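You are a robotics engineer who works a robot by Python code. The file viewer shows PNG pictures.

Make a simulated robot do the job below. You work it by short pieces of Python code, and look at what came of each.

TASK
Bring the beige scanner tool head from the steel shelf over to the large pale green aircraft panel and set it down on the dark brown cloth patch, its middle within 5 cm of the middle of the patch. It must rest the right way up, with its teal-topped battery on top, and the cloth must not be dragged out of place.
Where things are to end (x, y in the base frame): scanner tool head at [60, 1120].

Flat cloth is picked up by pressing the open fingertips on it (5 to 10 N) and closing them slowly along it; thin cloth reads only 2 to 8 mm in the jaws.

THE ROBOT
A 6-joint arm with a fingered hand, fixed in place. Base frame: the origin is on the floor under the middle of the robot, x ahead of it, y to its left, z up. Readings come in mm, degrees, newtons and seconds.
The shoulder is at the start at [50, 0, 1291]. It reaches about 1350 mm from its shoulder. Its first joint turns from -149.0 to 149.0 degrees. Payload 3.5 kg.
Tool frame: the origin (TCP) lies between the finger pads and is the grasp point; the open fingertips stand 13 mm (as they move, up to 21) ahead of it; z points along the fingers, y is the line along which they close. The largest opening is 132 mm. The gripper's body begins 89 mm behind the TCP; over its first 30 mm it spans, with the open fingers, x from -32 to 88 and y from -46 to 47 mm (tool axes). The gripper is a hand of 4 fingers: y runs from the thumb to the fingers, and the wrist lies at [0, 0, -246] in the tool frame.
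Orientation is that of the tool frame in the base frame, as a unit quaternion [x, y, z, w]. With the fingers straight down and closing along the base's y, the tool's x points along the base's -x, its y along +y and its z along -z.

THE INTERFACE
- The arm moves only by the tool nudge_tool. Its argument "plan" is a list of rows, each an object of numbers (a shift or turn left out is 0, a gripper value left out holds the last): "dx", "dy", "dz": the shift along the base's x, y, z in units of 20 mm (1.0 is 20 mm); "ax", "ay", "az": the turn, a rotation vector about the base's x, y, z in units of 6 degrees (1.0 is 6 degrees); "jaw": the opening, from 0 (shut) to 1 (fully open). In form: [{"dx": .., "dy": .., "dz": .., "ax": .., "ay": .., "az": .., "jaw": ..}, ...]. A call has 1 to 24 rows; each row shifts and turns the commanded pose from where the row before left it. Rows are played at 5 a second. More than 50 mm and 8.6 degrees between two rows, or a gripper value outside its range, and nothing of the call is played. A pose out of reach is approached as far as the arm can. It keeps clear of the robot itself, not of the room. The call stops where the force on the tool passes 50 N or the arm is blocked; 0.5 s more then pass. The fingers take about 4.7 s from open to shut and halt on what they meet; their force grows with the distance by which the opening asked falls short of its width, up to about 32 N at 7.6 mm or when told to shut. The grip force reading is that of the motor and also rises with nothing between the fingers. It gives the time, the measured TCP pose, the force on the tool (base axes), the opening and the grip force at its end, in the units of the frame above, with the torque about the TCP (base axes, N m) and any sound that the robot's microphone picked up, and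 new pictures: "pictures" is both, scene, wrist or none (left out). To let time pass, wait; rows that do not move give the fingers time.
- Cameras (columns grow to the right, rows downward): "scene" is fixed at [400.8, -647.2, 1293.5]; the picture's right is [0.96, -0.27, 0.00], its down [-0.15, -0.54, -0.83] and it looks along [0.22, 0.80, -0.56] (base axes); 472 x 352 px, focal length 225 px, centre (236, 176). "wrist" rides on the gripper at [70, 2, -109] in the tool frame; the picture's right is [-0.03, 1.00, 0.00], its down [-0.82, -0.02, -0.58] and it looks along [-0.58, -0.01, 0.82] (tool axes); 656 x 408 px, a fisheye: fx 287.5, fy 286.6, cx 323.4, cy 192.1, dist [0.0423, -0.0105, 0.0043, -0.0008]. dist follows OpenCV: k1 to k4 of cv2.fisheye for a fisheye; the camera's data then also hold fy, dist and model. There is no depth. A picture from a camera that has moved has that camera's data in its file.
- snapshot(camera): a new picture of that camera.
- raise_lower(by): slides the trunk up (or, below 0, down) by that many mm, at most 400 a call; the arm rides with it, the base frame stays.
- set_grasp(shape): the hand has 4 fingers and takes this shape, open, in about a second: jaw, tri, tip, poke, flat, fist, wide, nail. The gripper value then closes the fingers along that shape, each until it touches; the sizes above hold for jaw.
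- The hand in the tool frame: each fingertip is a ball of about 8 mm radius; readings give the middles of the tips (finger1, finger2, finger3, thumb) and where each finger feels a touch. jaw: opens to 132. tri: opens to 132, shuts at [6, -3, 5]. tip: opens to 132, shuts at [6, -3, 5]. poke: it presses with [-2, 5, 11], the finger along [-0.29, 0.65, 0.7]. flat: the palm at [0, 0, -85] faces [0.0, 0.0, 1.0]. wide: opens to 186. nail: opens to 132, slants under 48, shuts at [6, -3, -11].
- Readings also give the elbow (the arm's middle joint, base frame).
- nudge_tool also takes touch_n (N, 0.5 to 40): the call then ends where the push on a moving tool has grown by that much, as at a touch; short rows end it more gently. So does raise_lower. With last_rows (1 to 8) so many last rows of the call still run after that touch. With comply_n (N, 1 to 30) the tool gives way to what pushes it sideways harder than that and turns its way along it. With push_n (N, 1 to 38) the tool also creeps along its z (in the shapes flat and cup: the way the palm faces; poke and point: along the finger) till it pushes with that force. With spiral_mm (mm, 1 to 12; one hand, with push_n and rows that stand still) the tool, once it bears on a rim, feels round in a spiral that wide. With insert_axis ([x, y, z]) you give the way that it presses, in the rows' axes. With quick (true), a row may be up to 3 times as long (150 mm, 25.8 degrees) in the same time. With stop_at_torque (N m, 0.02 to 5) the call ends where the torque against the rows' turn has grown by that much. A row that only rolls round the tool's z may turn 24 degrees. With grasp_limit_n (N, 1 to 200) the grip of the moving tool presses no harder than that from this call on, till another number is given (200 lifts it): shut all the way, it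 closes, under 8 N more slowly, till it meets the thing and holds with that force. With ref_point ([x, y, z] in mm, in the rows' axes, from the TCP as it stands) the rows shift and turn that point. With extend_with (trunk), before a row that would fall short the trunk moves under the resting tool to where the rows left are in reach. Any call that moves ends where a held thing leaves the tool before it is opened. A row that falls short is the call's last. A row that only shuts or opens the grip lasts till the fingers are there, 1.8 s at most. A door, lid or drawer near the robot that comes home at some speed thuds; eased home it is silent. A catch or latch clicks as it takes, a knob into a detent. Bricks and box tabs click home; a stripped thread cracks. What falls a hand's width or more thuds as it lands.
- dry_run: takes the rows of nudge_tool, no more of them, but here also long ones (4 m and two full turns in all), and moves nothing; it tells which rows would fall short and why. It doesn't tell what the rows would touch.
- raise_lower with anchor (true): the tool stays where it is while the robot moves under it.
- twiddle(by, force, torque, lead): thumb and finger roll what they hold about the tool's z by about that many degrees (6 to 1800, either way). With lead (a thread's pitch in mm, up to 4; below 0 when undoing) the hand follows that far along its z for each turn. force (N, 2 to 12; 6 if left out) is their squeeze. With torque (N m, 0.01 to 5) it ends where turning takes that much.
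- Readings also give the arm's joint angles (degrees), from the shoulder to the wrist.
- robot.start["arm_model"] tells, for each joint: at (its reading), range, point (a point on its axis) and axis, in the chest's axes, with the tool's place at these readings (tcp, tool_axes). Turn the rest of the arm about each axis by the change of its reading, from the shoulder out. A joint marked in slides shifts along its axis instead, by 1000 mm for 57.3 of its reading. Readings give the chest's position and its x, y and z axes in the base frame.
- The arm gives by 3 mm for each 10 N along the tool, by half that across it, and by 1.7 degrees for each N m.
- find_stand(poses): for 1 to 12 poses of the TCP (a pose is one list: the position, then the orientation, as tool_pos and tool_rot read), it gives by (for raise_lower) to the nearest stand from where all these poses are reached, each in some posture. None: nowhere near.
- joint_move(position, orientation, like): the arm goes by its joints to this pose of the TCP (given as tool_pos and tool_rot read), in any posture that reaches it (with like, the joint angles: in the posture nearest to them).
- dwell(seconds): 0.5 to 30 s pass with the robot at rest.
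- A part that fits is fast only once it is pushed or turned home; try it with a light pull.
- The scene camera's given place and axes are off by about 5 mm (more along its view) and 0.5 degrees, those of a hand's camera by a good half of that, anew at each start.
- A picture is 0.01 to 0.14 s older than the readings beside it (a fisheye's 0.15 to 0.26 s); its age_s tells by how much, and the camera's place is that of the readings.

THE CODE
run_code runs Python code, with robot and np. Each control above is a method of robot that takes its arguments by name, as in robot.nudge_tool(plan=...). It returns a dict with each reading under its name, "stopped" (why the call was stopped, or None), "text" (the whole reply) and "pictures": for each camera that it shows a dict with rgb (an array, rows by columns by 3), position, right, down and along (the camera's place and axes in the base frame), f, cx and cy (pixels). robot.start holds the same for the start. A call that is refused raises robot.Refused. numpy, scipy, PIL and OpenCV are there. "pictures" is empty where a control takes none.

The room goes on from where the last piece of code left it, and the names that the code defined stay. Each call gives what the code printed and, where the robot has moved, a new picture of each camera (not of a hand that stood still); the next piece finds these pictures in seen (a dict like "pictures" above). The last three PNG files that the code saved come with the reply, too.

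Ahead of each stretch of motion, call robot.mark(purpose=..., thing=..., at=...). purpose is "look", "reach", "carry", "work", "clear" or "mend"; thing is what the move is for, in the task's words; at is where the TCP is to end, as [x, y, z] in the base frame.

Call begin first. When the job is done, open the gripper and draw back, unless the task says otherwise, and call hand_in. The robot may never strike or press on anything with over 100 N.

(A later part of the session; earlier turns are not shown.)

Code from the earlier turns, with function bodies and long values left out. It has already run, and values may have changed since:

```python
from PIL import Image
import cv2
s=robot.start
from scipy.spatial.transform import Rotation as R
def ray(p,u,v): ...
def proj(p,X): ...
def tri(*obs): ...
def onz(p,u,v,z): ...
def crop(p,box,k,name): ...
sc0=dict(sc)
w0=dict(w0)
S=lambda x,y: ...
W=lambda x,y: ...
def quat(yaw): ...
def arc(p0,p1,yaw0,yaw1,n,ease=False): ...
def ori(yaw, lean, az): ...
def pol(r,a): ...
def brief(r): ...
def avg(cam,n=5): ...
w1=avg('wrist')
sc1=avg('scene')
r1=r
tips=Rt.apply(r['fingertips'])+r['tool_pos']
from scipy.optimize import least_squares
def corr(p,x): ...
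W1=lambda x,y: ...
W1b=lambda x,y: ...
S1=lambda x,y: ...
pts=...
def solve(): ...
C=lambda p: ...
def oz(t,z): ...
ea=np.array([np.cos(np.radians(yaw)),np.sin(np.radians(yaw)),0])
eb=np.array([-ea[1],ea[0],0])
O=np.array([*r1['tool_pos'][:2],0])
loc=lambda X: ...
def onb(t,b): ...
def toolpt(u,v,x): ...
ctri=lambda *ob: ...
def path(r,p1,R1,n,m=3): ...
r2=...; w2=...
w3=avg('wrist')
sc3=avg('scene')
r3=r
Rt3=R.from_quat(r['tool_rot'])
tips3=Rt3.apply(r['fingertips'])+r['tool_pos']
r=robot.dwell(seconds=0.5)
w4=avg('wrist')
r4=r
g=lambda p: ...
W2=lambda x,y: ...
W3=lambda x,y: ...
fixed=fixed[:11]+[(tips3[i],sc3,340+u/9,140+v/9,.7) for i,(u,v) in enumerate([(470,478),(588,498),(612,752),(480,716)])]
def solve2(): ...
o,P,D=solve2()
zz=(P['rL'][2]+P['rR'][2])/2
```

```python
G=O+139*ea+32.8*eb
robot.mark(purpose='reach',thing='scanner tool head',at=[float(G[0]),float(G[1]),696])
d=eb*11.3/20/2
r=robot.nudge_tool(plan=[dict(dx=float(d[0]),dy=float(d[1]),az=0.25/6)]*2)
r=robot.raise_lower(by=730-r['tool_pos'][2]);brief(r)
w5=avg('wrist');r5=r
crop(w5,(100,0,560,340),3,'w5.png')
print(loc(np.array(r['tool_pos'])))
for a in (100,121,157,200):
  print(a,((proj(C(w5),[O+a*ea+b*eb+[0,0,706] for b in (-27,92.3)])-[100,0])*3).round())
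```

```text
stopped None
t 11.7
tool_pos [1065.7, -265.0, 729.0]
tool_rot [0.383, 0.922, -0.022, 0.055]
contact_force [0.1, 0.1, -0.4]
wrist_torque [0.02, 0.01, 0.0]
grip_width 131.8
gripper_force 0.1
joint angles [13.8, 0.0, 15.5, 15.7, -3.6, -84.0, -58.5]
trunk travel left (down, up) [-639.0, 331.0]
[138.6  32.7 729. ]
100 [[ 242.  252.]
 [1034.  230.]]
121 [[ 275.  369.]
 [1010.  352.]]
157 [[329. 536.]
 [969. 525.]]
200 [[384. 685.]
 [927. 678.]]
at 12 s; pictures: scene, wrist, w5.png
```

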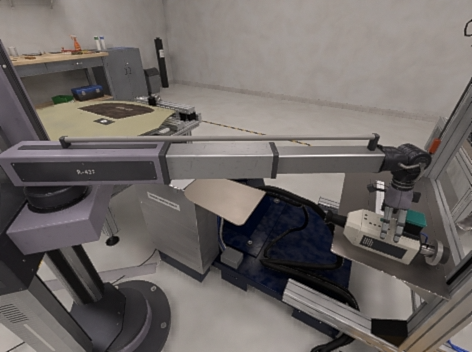

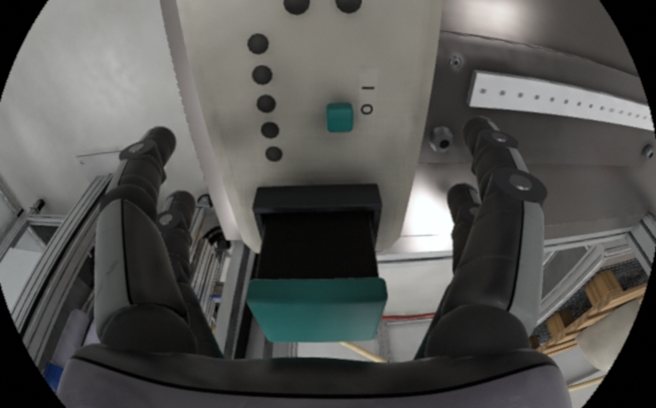

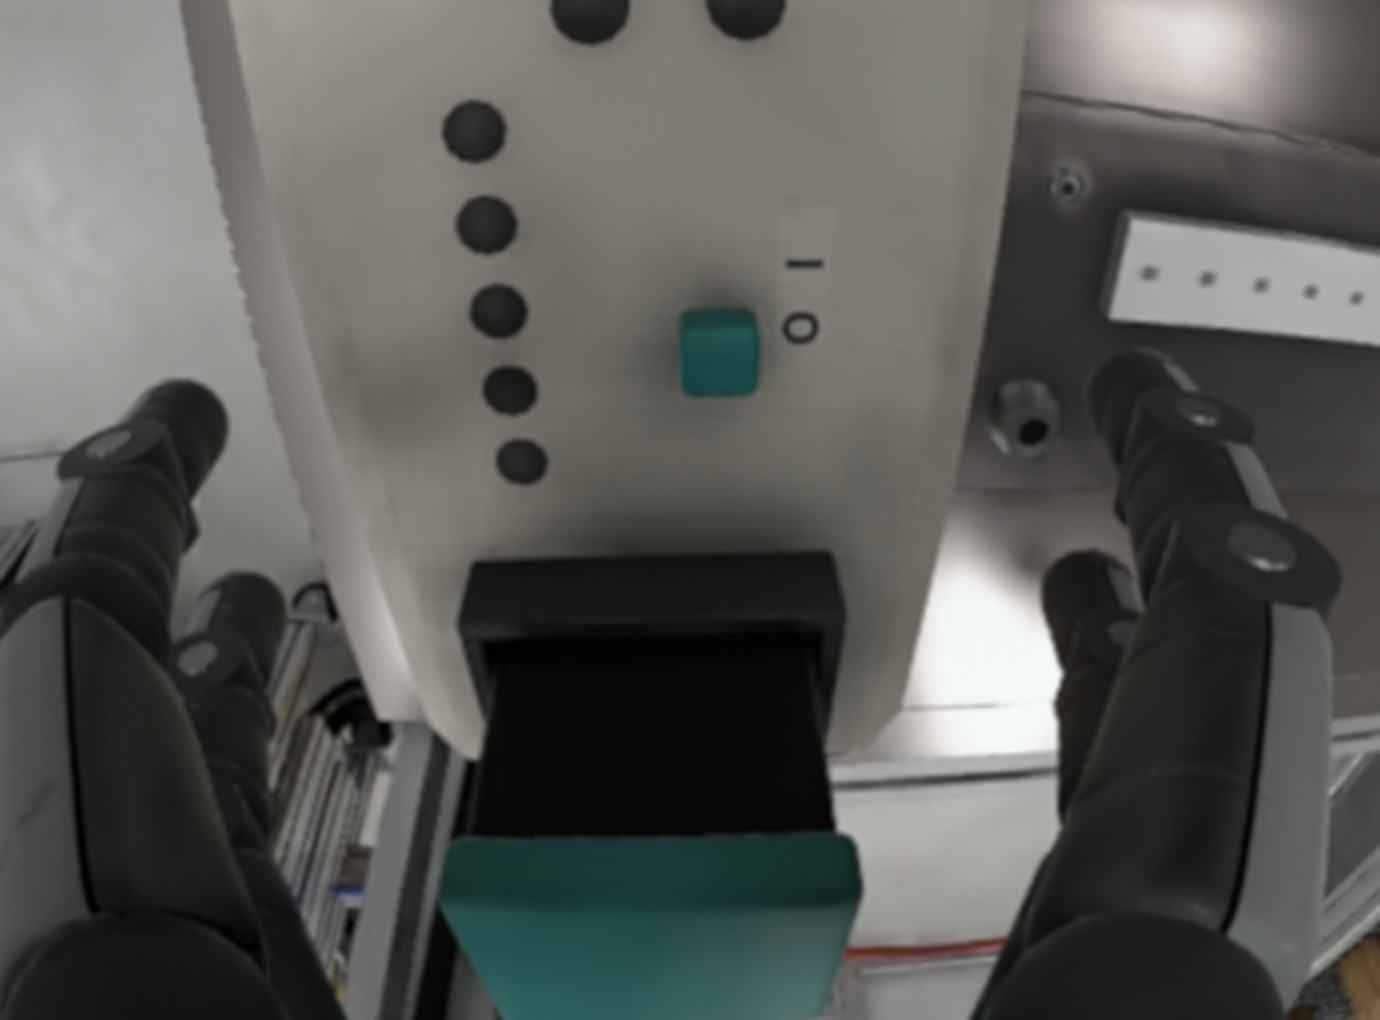

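```python
r=robot.dwell(seconds=0.5)
w6=avg('wrist');r6=r;sc6=avg('scene')
crop(w6,(100,0,560,340),3,'w6.png')
crop(sc6,(340,140,460,280),9,'s6.png')
for n in ('l1','l5','sw','t1','t2','baseL','baseR','rL','rR','scr','b2'):
    print(n,((proj(C(w6),P[n])-[100,0])*3).round())
```

```text
l1 [[465. 151.]]
l5 [[518. 504.]]
sw [[732. 402.]]
t1 [[882. 953.]]
t2 [[441. 963.]]
baseL [[466. 611.]]
baseR [[853. 599.]]
rL [[423. 758.]]
rR [[914. 744.]]
scr [[1091.  199.]]
b2 [[1050.  451.]]
at 12 s; pictures: scene, wrist, w6.png, s6.png
```

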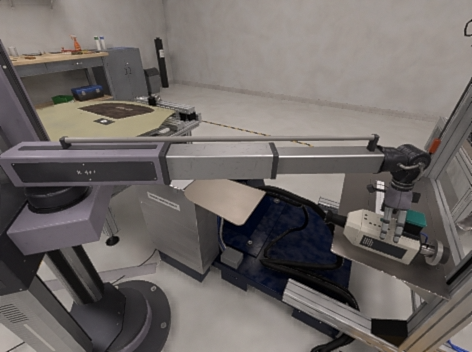

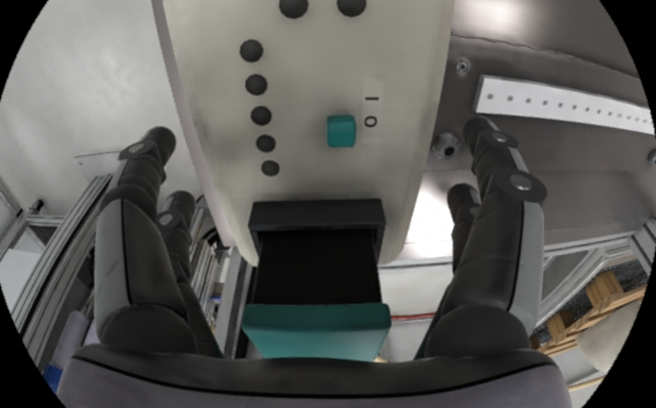

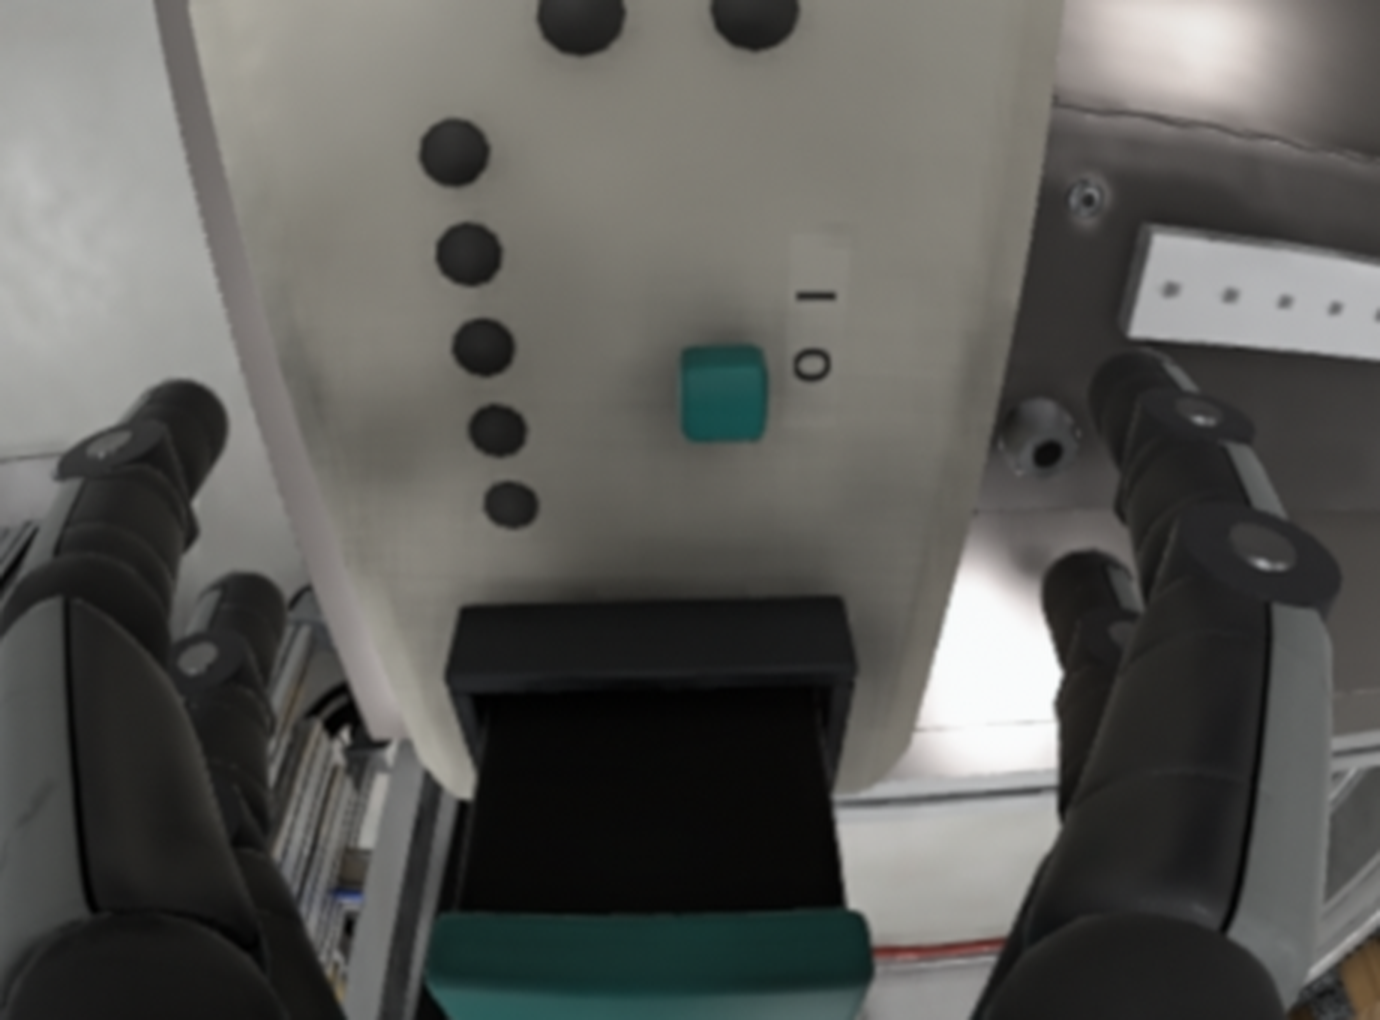

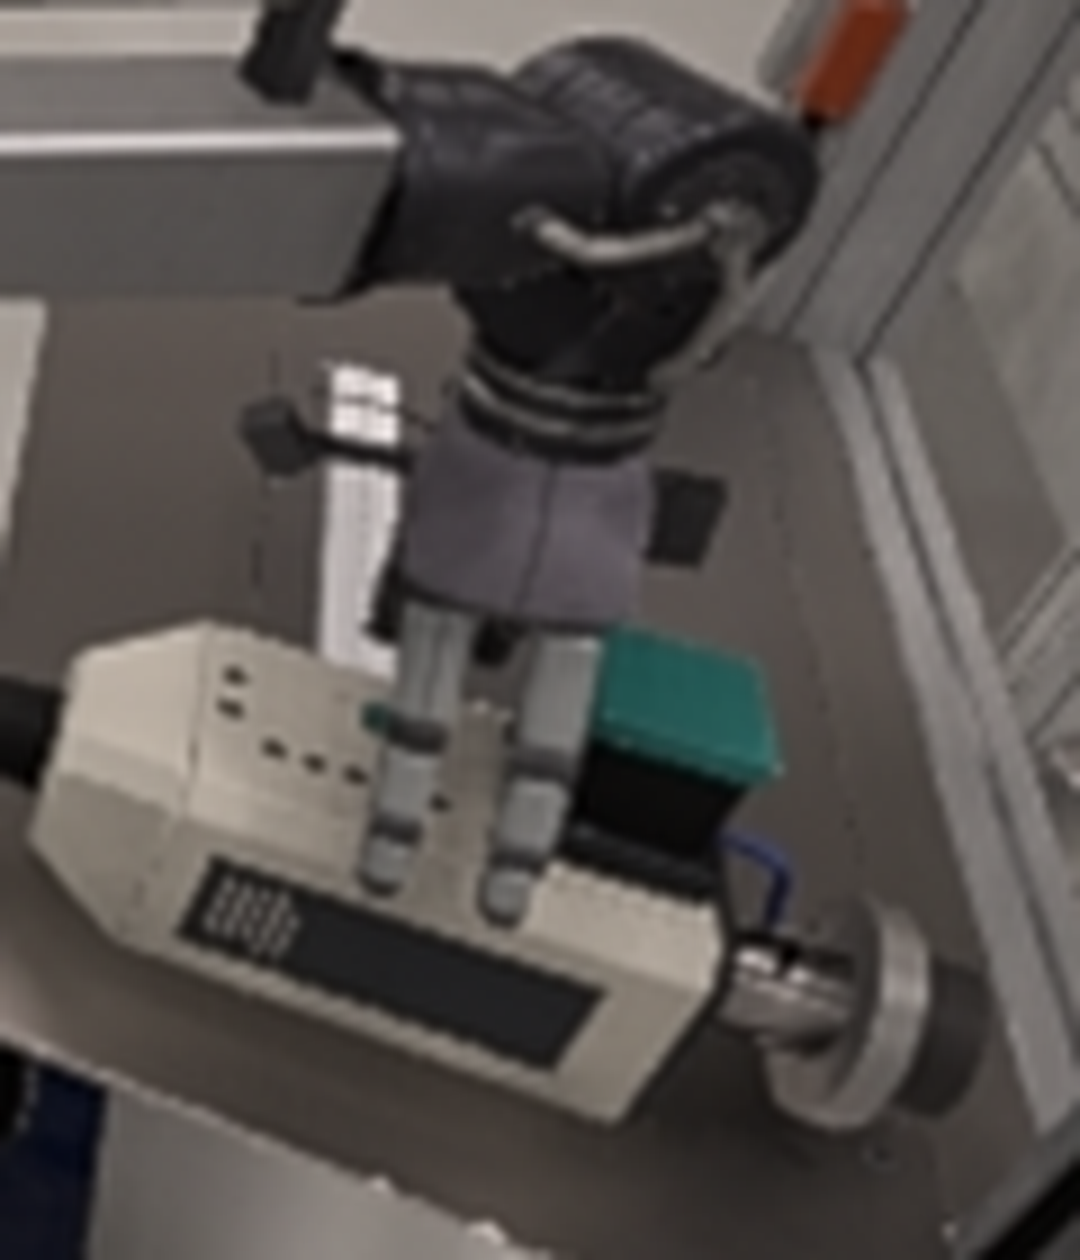

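```python
r=robot.raise_lower(by=694.5-r['tool_pos'][2],touch_n=5);print(r['text'])
if not r['stopped']:
    r=robot.nudge_tool(plan=[dict(jaw=0.0),dict(),dict(),dict()]);print(r['text'])
rgrasp=r
w7=avg('wrist');sc7=avg('scene')
crop(w7,(100,0,560,340),3,'w7.png')
crop(sc7,(340,140,460,280),9,'s7.png')
```

```text
t: 15.1
tool_pos: [1065.0, -263.9, 694.5]
tool_rot: [0.383, 0.922, -0.022, 0.055]
contact_force: [0.5, -1.2, 0.5]
wrist_torque: [0.01, -0.03, 0.03]
grip_width: 131.8
gripper_force: 0.1
shape: jaw
fingertips: [[17.6, 73.5, 4.8], [-17.5, 74.2, 4.9], [-18.6, -73.9, 5.3], [18.7, -74.1, 4.9]]
joint angles: [13.8, 0.0, 15.5, 15.7, -3.5, -84.1, -58.5]
elbow: [947.2, -220.7, 938.8]
trunk travel left (down, up): [-604.0, 366.0]
chest position: [0.5, 0.8, 938.4]
chest axes: [[1.0, 0.0, 0.0], [0.0, 1.0, 0.0], [0.0, 0.0, 1.0]]
t: 16.9
tool_pos: [1064.3, -264.8, 694.9]
tool_rot: [0.383, 0.922, -0.022, 0.055]
contact_force: [-2.2, -1.3, -0.7]
mean force: [-0.99, -1.0, -0.2]
wrist_torque: [0.03, -0.08, 0.02]
grip_width: 118.1
gripper_force: 32.2
shape: jaw
fingertips: [[17.5, 65.5, 6.1], [-18.6, 65.3, 6.6], [-18.3, -65.4, 5.2], [17.4, -66.3, 6.2]]
touch: [[18.2, 61.2, 5.1], [-18.5, 60.5, 6.1], [-18.5, -60.8, 5.4], [18.6, -61.5, 0.6]]
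joint angles: [13.9, 0.0, 15.5, 15.7, -3.4, -84.0, -58.7]
elbow: [945.6, -219.0, 939.7]
joints allow a turn about the tool's z of: [230.0, -110.0]
trunk travel left (down, up): [-604.0, 366.0]
chest position: [0.4, 0.7, 938.5]
chest axes: [[1.0, 0.0, 0.0001], [0.0, 1.0, 0.0001], [-0.0001, -0.0001, 1.0]]
at 17 s; pictures: scene, wrist, w7.png, s7.png
```

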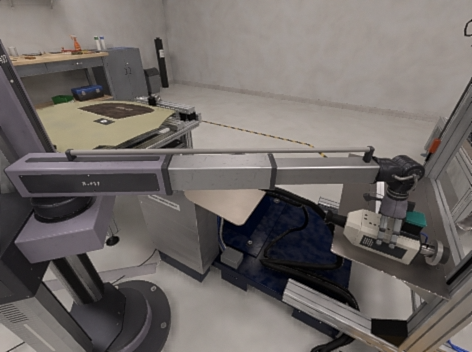

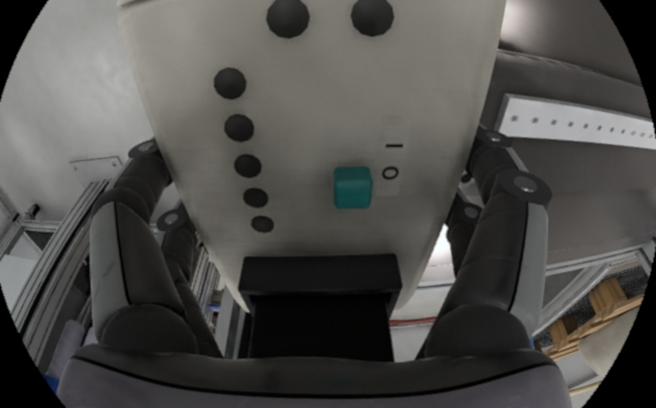

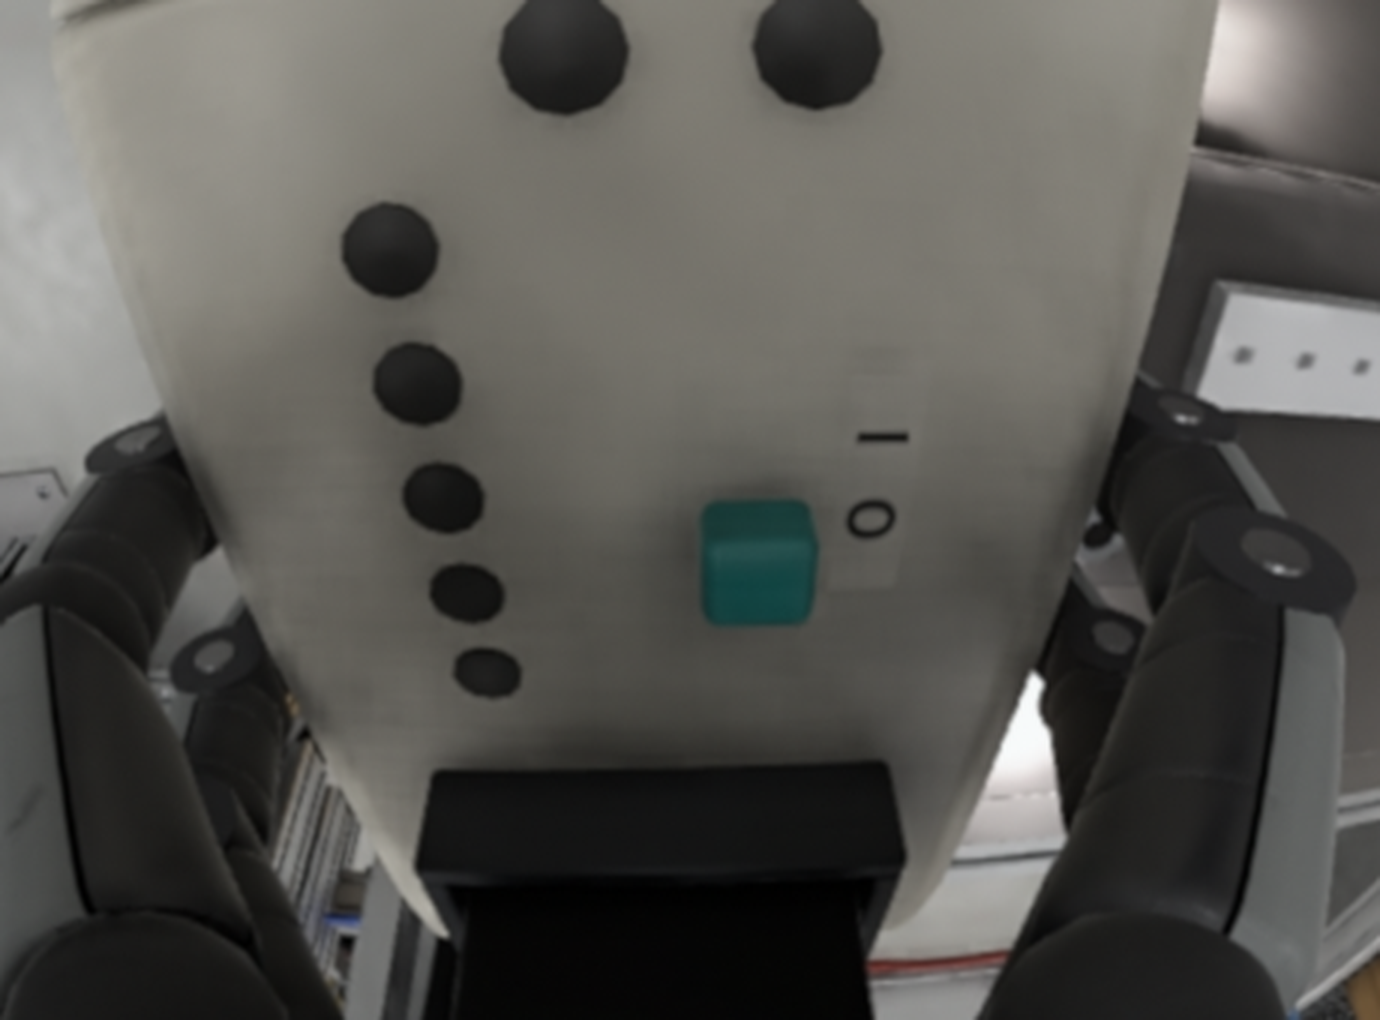

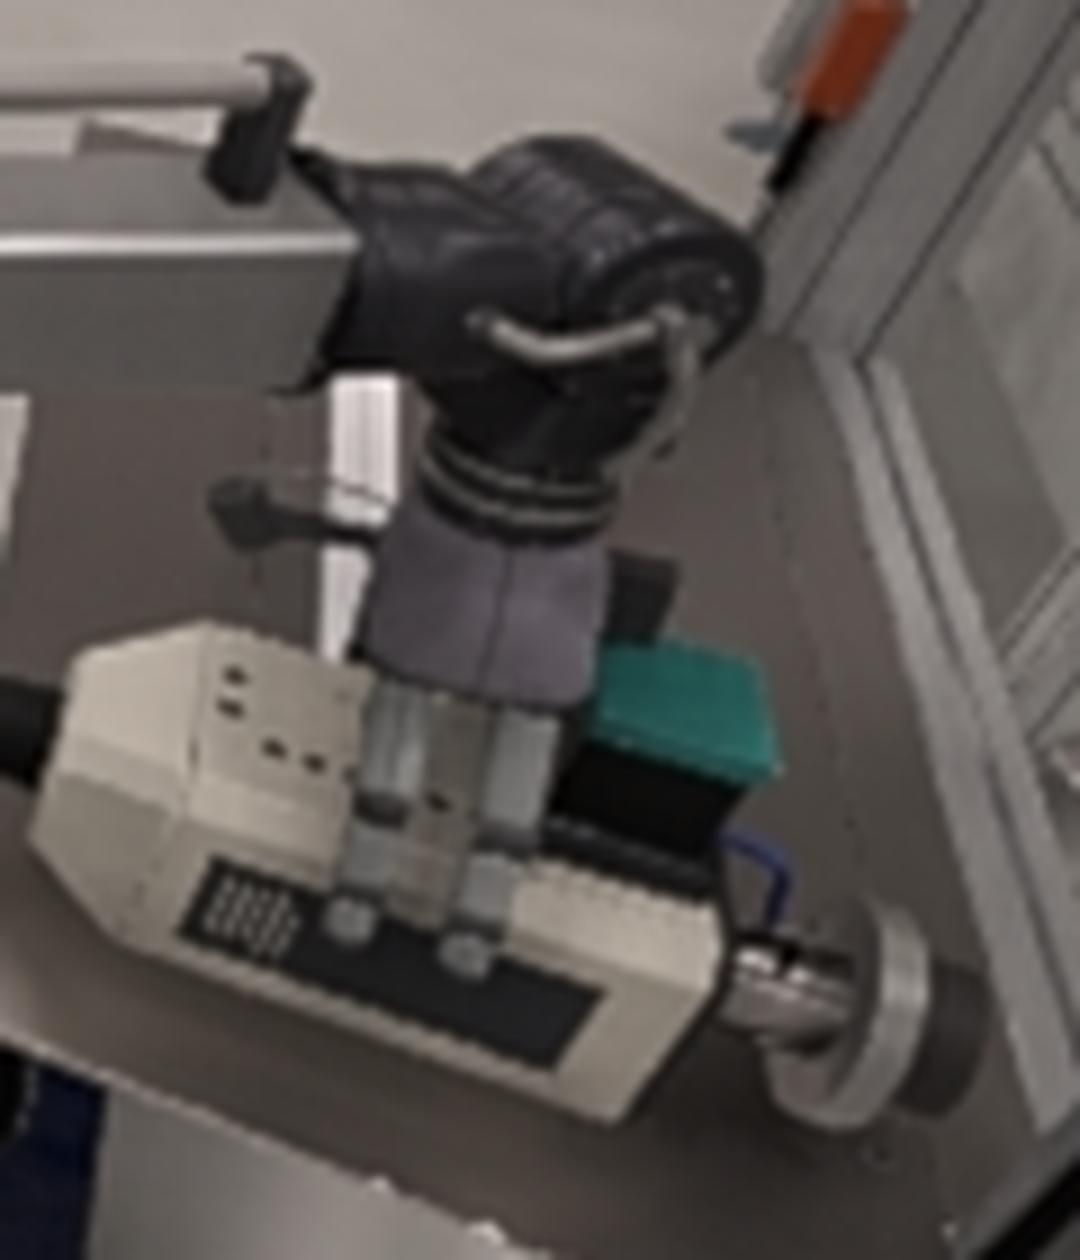

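```python
robot.mark(purpose='carry',thing='scanner tool head',at=[1064,-265,960])
r=robot.raise_lower(by=20);print(r['text'])
r=robot.dwell(seconds=0.6);print(r['text'])
w8=avg('wrist')
def feats(w):
    a=w['rgb'].astype(float);out=[]
    gray=a.mean(2)
    for (u,v) in [(230,83),(239,128),(262,224)]:
        y,x=np.mgrid[v-19:v+20,u-22:u+23];sub=gray[v-19:v+20,u-22:u+23]
        m=(sub<(np.percentile(sub,90)+sub.min())/2).astype(np.uint8)
        n,lab,st,ce=cv2.connectedComponentsWithStats(m);i=1+np.argmax(st[1:,4]);out.append((ce[i]+[u-22,v-19]).round(1))
    m=(a[...,1]-a[...,0]>25);m[240:]=0;m[:,:300]=0;m[:,400:]=0;m[:120]=0
    y,x=np.nonzero(m);out.append(np.array([x.mean(),y.mean()]).round(1));return np.array(out).tolist()
print(feats(w7),feats(w8))
```

```text
t: 18.0
tool_pos: [1066.5, -264.4, 718.3]
tool_rot: [0.382, 0.922, -0.022, 0.056]
contact_force: [0.2, 0.1, -18.9]
wrist_torque: [0.03, 0.03, -0.02]
grip_width: 117.0
gripper_force: 31.5
shape: jaw
fingertips: [[18.7, 64.8, 6.5], [-18.2, 64.3, 5.5], [-18.2, -65.1, 6.5], [19.5, -65.9, 5.5]]
touch: [[17.8, 59.7, 4.7], [-17.6, 59.7, 6.1], [-17.7, -60.9, 6.0], [18.4, -61.3, 3.2]]
joint angles: [13.8, 0.0, 15.5, 15.7, -3.5, -84.0, -58.6]
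elbow: [947.4, -220.7, 966.7]
trunk travel left (down, up): [-624.0, 346.0]
chest position: [1.0, 0.0, 965.2]
chest axes: [[1.0, 0.0, -0.0017], [0.0, 1.0, 0.0004], [0.0017, -0.0004, 1.0]]
t: 18.6
tool_pos: [1066.5, -264.2, 718.1]
tool_rot: [0.382, 0.922, -0.022, 0.056]
contact_force: [-0.4, -0.2, -19.0]
mean force: [-0.01, 0.02, -19.18]
wrist_torque: [0.03, -0.01, -0.04]
grip_width: 116.9
gripper_force: 32.1
shape: jaw
fingertips: [[18.7, 64.8, 6.5], [-18.2, 64.3, 5.5], [-18.2, -65.1, 6.5], [19.5, -65.9, 5.5]]
touch: [[18.1, 60.0, 4.6], [-16.7, 59.6, 6.2], [-18.3, -61.1, 6.7], [18.9, -60.7, 4.1]]
joint angles: [13.8, 0.0, 15.5, 15.7, -3.5, -84.0, -58.6]
elbow: [947.4, -220.7, 966.7]
trunk travel left (down, up): [-624.0, 346.0]
chest position: [1.2, 0.0, 965.2]
chest axes: [[1.0, 0.0, -0.0019], [0.0, 1.0, 0.0005], [0.0019, -0.0005, 1.0]]
[[229.8, 83.3], [238.9, 127.8], [262.2, 223.7], [352.3, 187.3]] [[239.2, 81.8], [248.2, 120.8], [268.2, 237.4], [350.8, 171.7]]
at 19 s; pictures: scene, wrist
```

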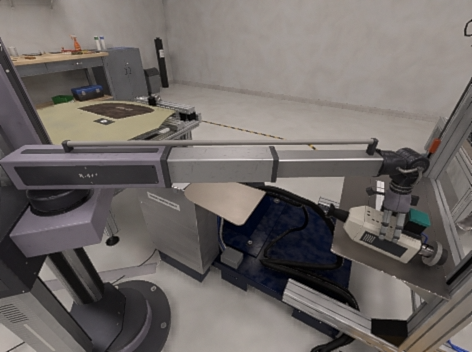

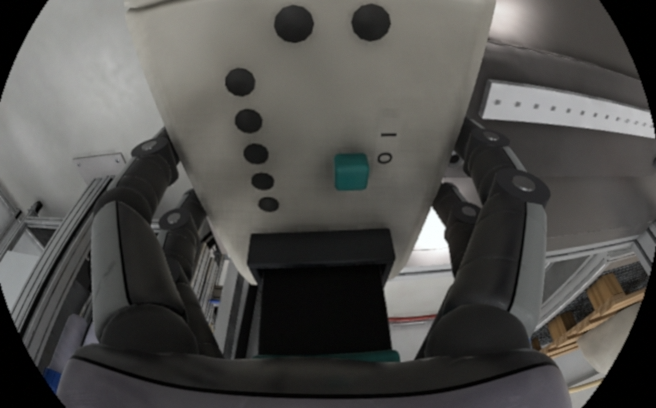

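```python
sc8=avg('scene');w8=avg('wrist');r8=r
crop(w8,(100,0,560,360),3,'w8.png')
crop(sc8,(340,140,460,280),9,'s8.png')
def blobs(w):
    gray=w['rgb'].astype(np.float32).mean(2);bg=cv2.morphologyEx(gray,cv2.MORPH_CLOSE,cv2.getStructuringElement(cv2.MORPH_ELLIPSE,(55,55)))
    m=(gray<0.7*bg).astype(np.uint8);n,lab,st,ce=cv2.connectedComponentsWithStats(m)
    L=[(ce[i]+.5).round(1).tolist() for i in range(1,n) if 100<st[i,4]<2000 and 200<ce[i][0]<400 and ce[i][1]<245 and st[i,4]>.65*st[i,2]*st[i,3]]
    return L
print(blobs(w7));print(blobs(w8))
```

```text
[[288.0, 18.5], [372.4, 17.4], [230.3, 83.7], [239.2, 128.2], [247.9, 166.0], [255.9, 197.7], [262.7, 224.2]]
[[294.0, 24.3], [370.9, 22.7], [240.2, 82.3], [248.7, 121.3], [256.3, 154.0], [350.9, 171.1], [262.7, 181.2], [268.7, 204.4]]
at 19 s; pictures: w8.png, s8.png
```

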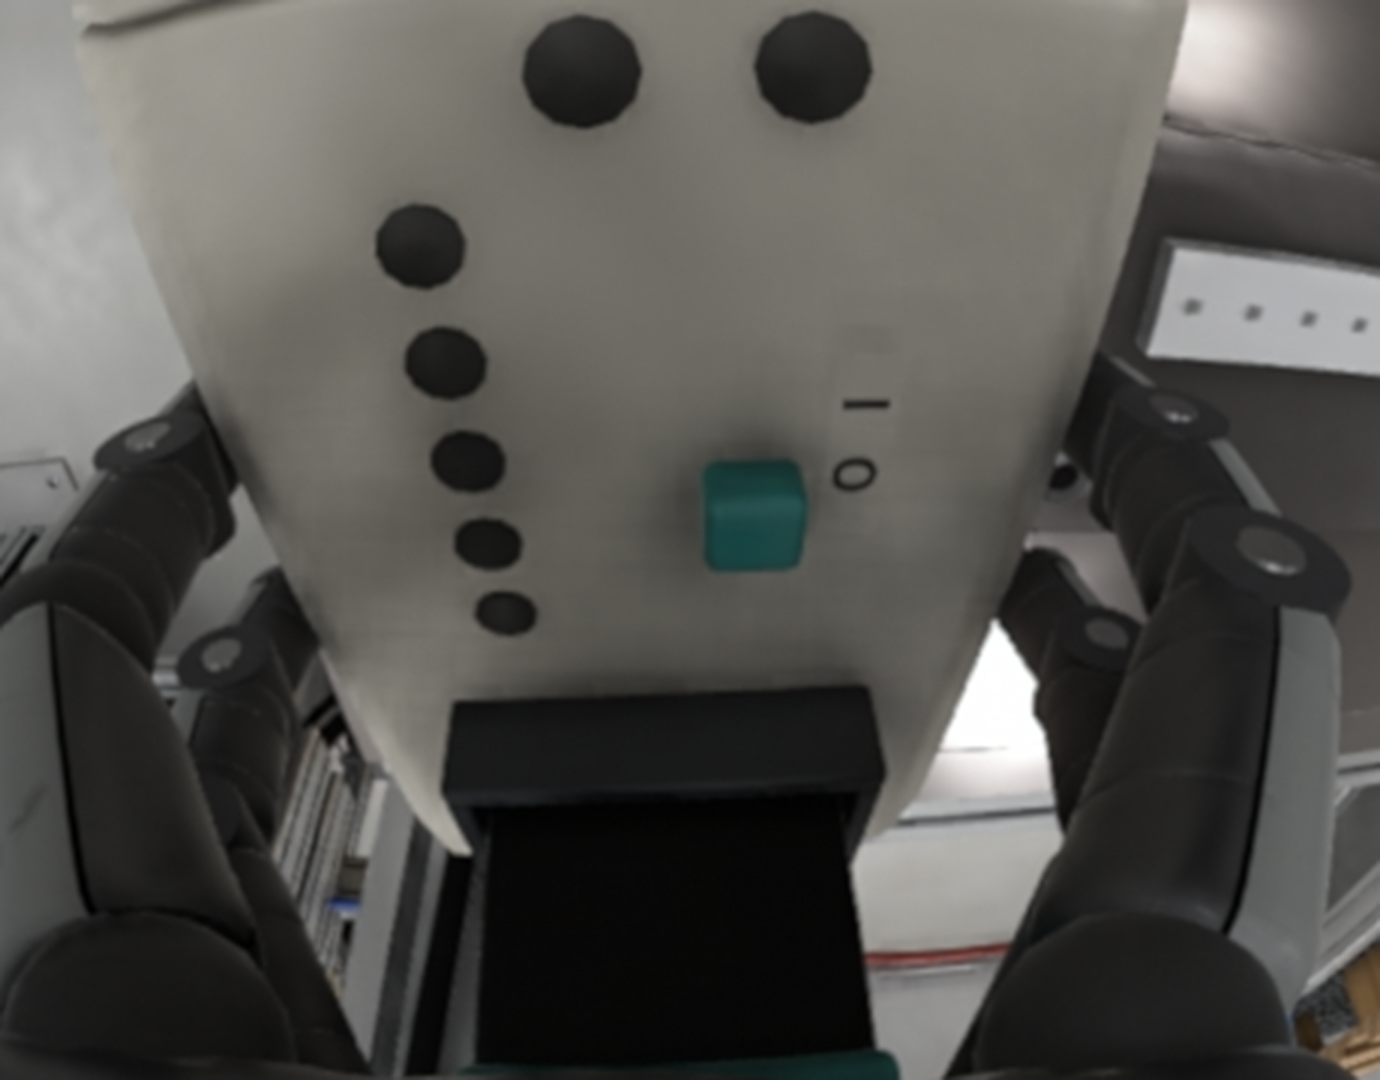

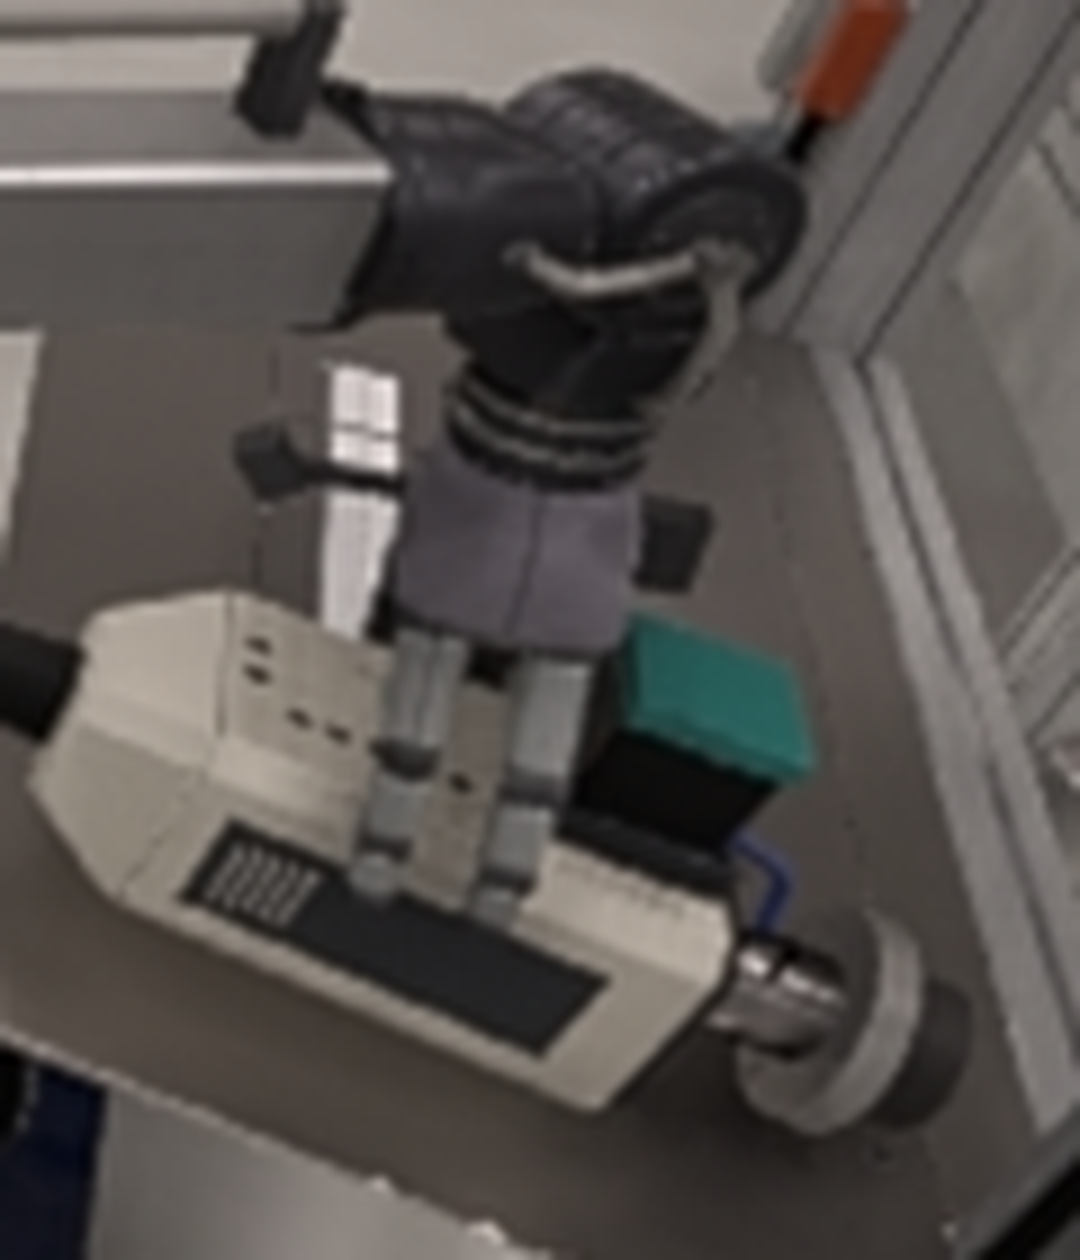

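```python
# object model: local coords (a,b,z) as it lay on the shelf
Ml=np.c_[ea,eb,[0,0,1]]
uv7=np.array([[288.0,18.5],[372.4,17.4],[230.3,83.7],[239.2,128.2],[247.9,166.0],[255.9,197.7],[262.7,224.2],[100+434/3,770/3],[100+887/3,762/3]])
uv8=np.array([[294.0,24.3],[370.9,22.7],[240.2,82.3],[248.7,121.3],[256.3,154.0],[262.7,181.2],[268.7,204.4],[100+455/3,702/3],[100+867/3,687/3]])
X7=np.array([onz(C(w7),u,v,z) for (u,v),z in zip(uv7,[719]*9)])
print([loc(x).tolist() for x in X7])
def pnp(w,uv,X,x0=np.zeros(6)):
    cen=np.array(rgrasp['tool_pos'])
    T=lambda x,Y:R.from_rotvec(x[3:]).apply(Y-cen)+cen+x[:3]
    oo=least_squares(lambda x:(proj(C(w),T(x,X))-uv).ravel(),x0,x_scale=[1,1,1,.01,.01,.01])
    return oo.x,(lambda Y:T(oo.x,np.array(Y))),np.abs(oo.fun).max()
x,T,e=pnp(w8,uv8,X7)
print(Ml.T@x[:3],np.degrees(Ml.T@x[3:]),e)
wl=lambda a,b,z:O+a*ea+b*eb+[0,0,z]
for n,q in dict(frontbot=(60,32,620),rearbot=(228,32,620),flangebot=(297,32,628),tipF=(121,32,687),tipR=(157,32,691)).items(): print(n,q,loc(T(wl(*q))))
print(loc(np.array(rgrasp['tool_pos'])),loc(np.array(r8['tool_pos'])))
```

```text
[[68.5, 27.8, 719.0], [68.5, 48.0, 719.0], [84.8, 10.8, 719.0], [98.8, 10.8, 719.0], [113.0, 11.0, 719.0], [127.1, 11.2, 719.0], [141.5, 11.3, 719.0], [163.9, -1.0, 719.0], [163.4, 67.0, 719.0]]
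[2.33858288 1.48757075 9.45358344] [-1.68795987  6.02446334 -0.35109013] 0.7331968817698566
frontbot (60, 32, 620) [ 54.9  31.9 638. ]
rearbot (228, 32, 620) [222.   30.6 620.4]
flangebot (297, 32, 628) [291.4  30.3 621.1]
tipF (121, 32, 687) [122.6  33.4 698.2]
tipR (157, 32, 691) [158.8  33.2 698.4]
[137.5  31.9 694.9] [138.6  33.9 718.1]
at 19 s; pictures: none, as the robot has not moved
```

```python
print(robot.snapshot(camera='wrist')['text'])
for i in range(2):
    r=robot.dwell(seconds=0.5)
    print(r['t'],r['tool_pos'],r['mean force'],(Ml.T@r['wrist_torque']).round(2),r['grip_width'],r['gripper_force'],r['touch'])
    w9=avg('wrist',3);print(blobs(w9))
a=Image.fromarray(w4['rgb']).crop((270,105,400,250)).resize((130*8,145*8),Image.LANCZOS).point(lambda v:int(255*min(1,v/120)**.6));a.save('bat.png')
a=Image.fromarray(w8['rgb']).crop((220,210,430,370)).resize((210*6,160*6),Image.LANCZOS).point(lambda v:int(255*min(1,v/120)**.6));a.save('bat2.png')
a=Image.fromarray(((sc0['rgb'].astype(float)+sc1['rgb'])/2).astype(np.uint8)).crop((385,200,455,272)).resize((70*16,72*16),Image.BICUBIC).point(lambda v:int(255*min(1,v/200)**.6));a.save('bat3.png')
```

```text
taken
19.1 [1066.5, -264.2, 718.2] [0.02, -0.02, -19.03] [ 0.01  0.   -0.02] 116.9 31.8 [[18.0, 60.2, 5.3], [-18.0, 60.2, 5.9], [-17.7, -61.0, 7.0], [18.8, -60.5, 4.0]]
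[[370.9, 22.6], [294.0, 24.2], [240.2, 82.3], [248.8, 121.2], [256.2, 153.9], [350.9, 171.1], [262.7, 181.2], [268.7, 204.4]]
19.6 [1066.5, -264.2, 718.2] [0.09, 0.06, -18.99] [ 0.06 -0.01  0.  ] 116.9 31.0 [[17.8, 59.8, 5.0], [-18.6, 59.5, 5.2], [-18.5, -60.7, 7.2], [18.7, -60.8, 4.0]]
[[370.9, 22.6], [294.0, 24.2], [240.2, 82.2], [248.7, 121.2], [256.2, 153.9], [350.9, 171.0], [262.7, 181.2], [268.7, 204.4]]
at 20 s; pictures: scene, wrist, bat.png, bat2.png, bat3.png
```

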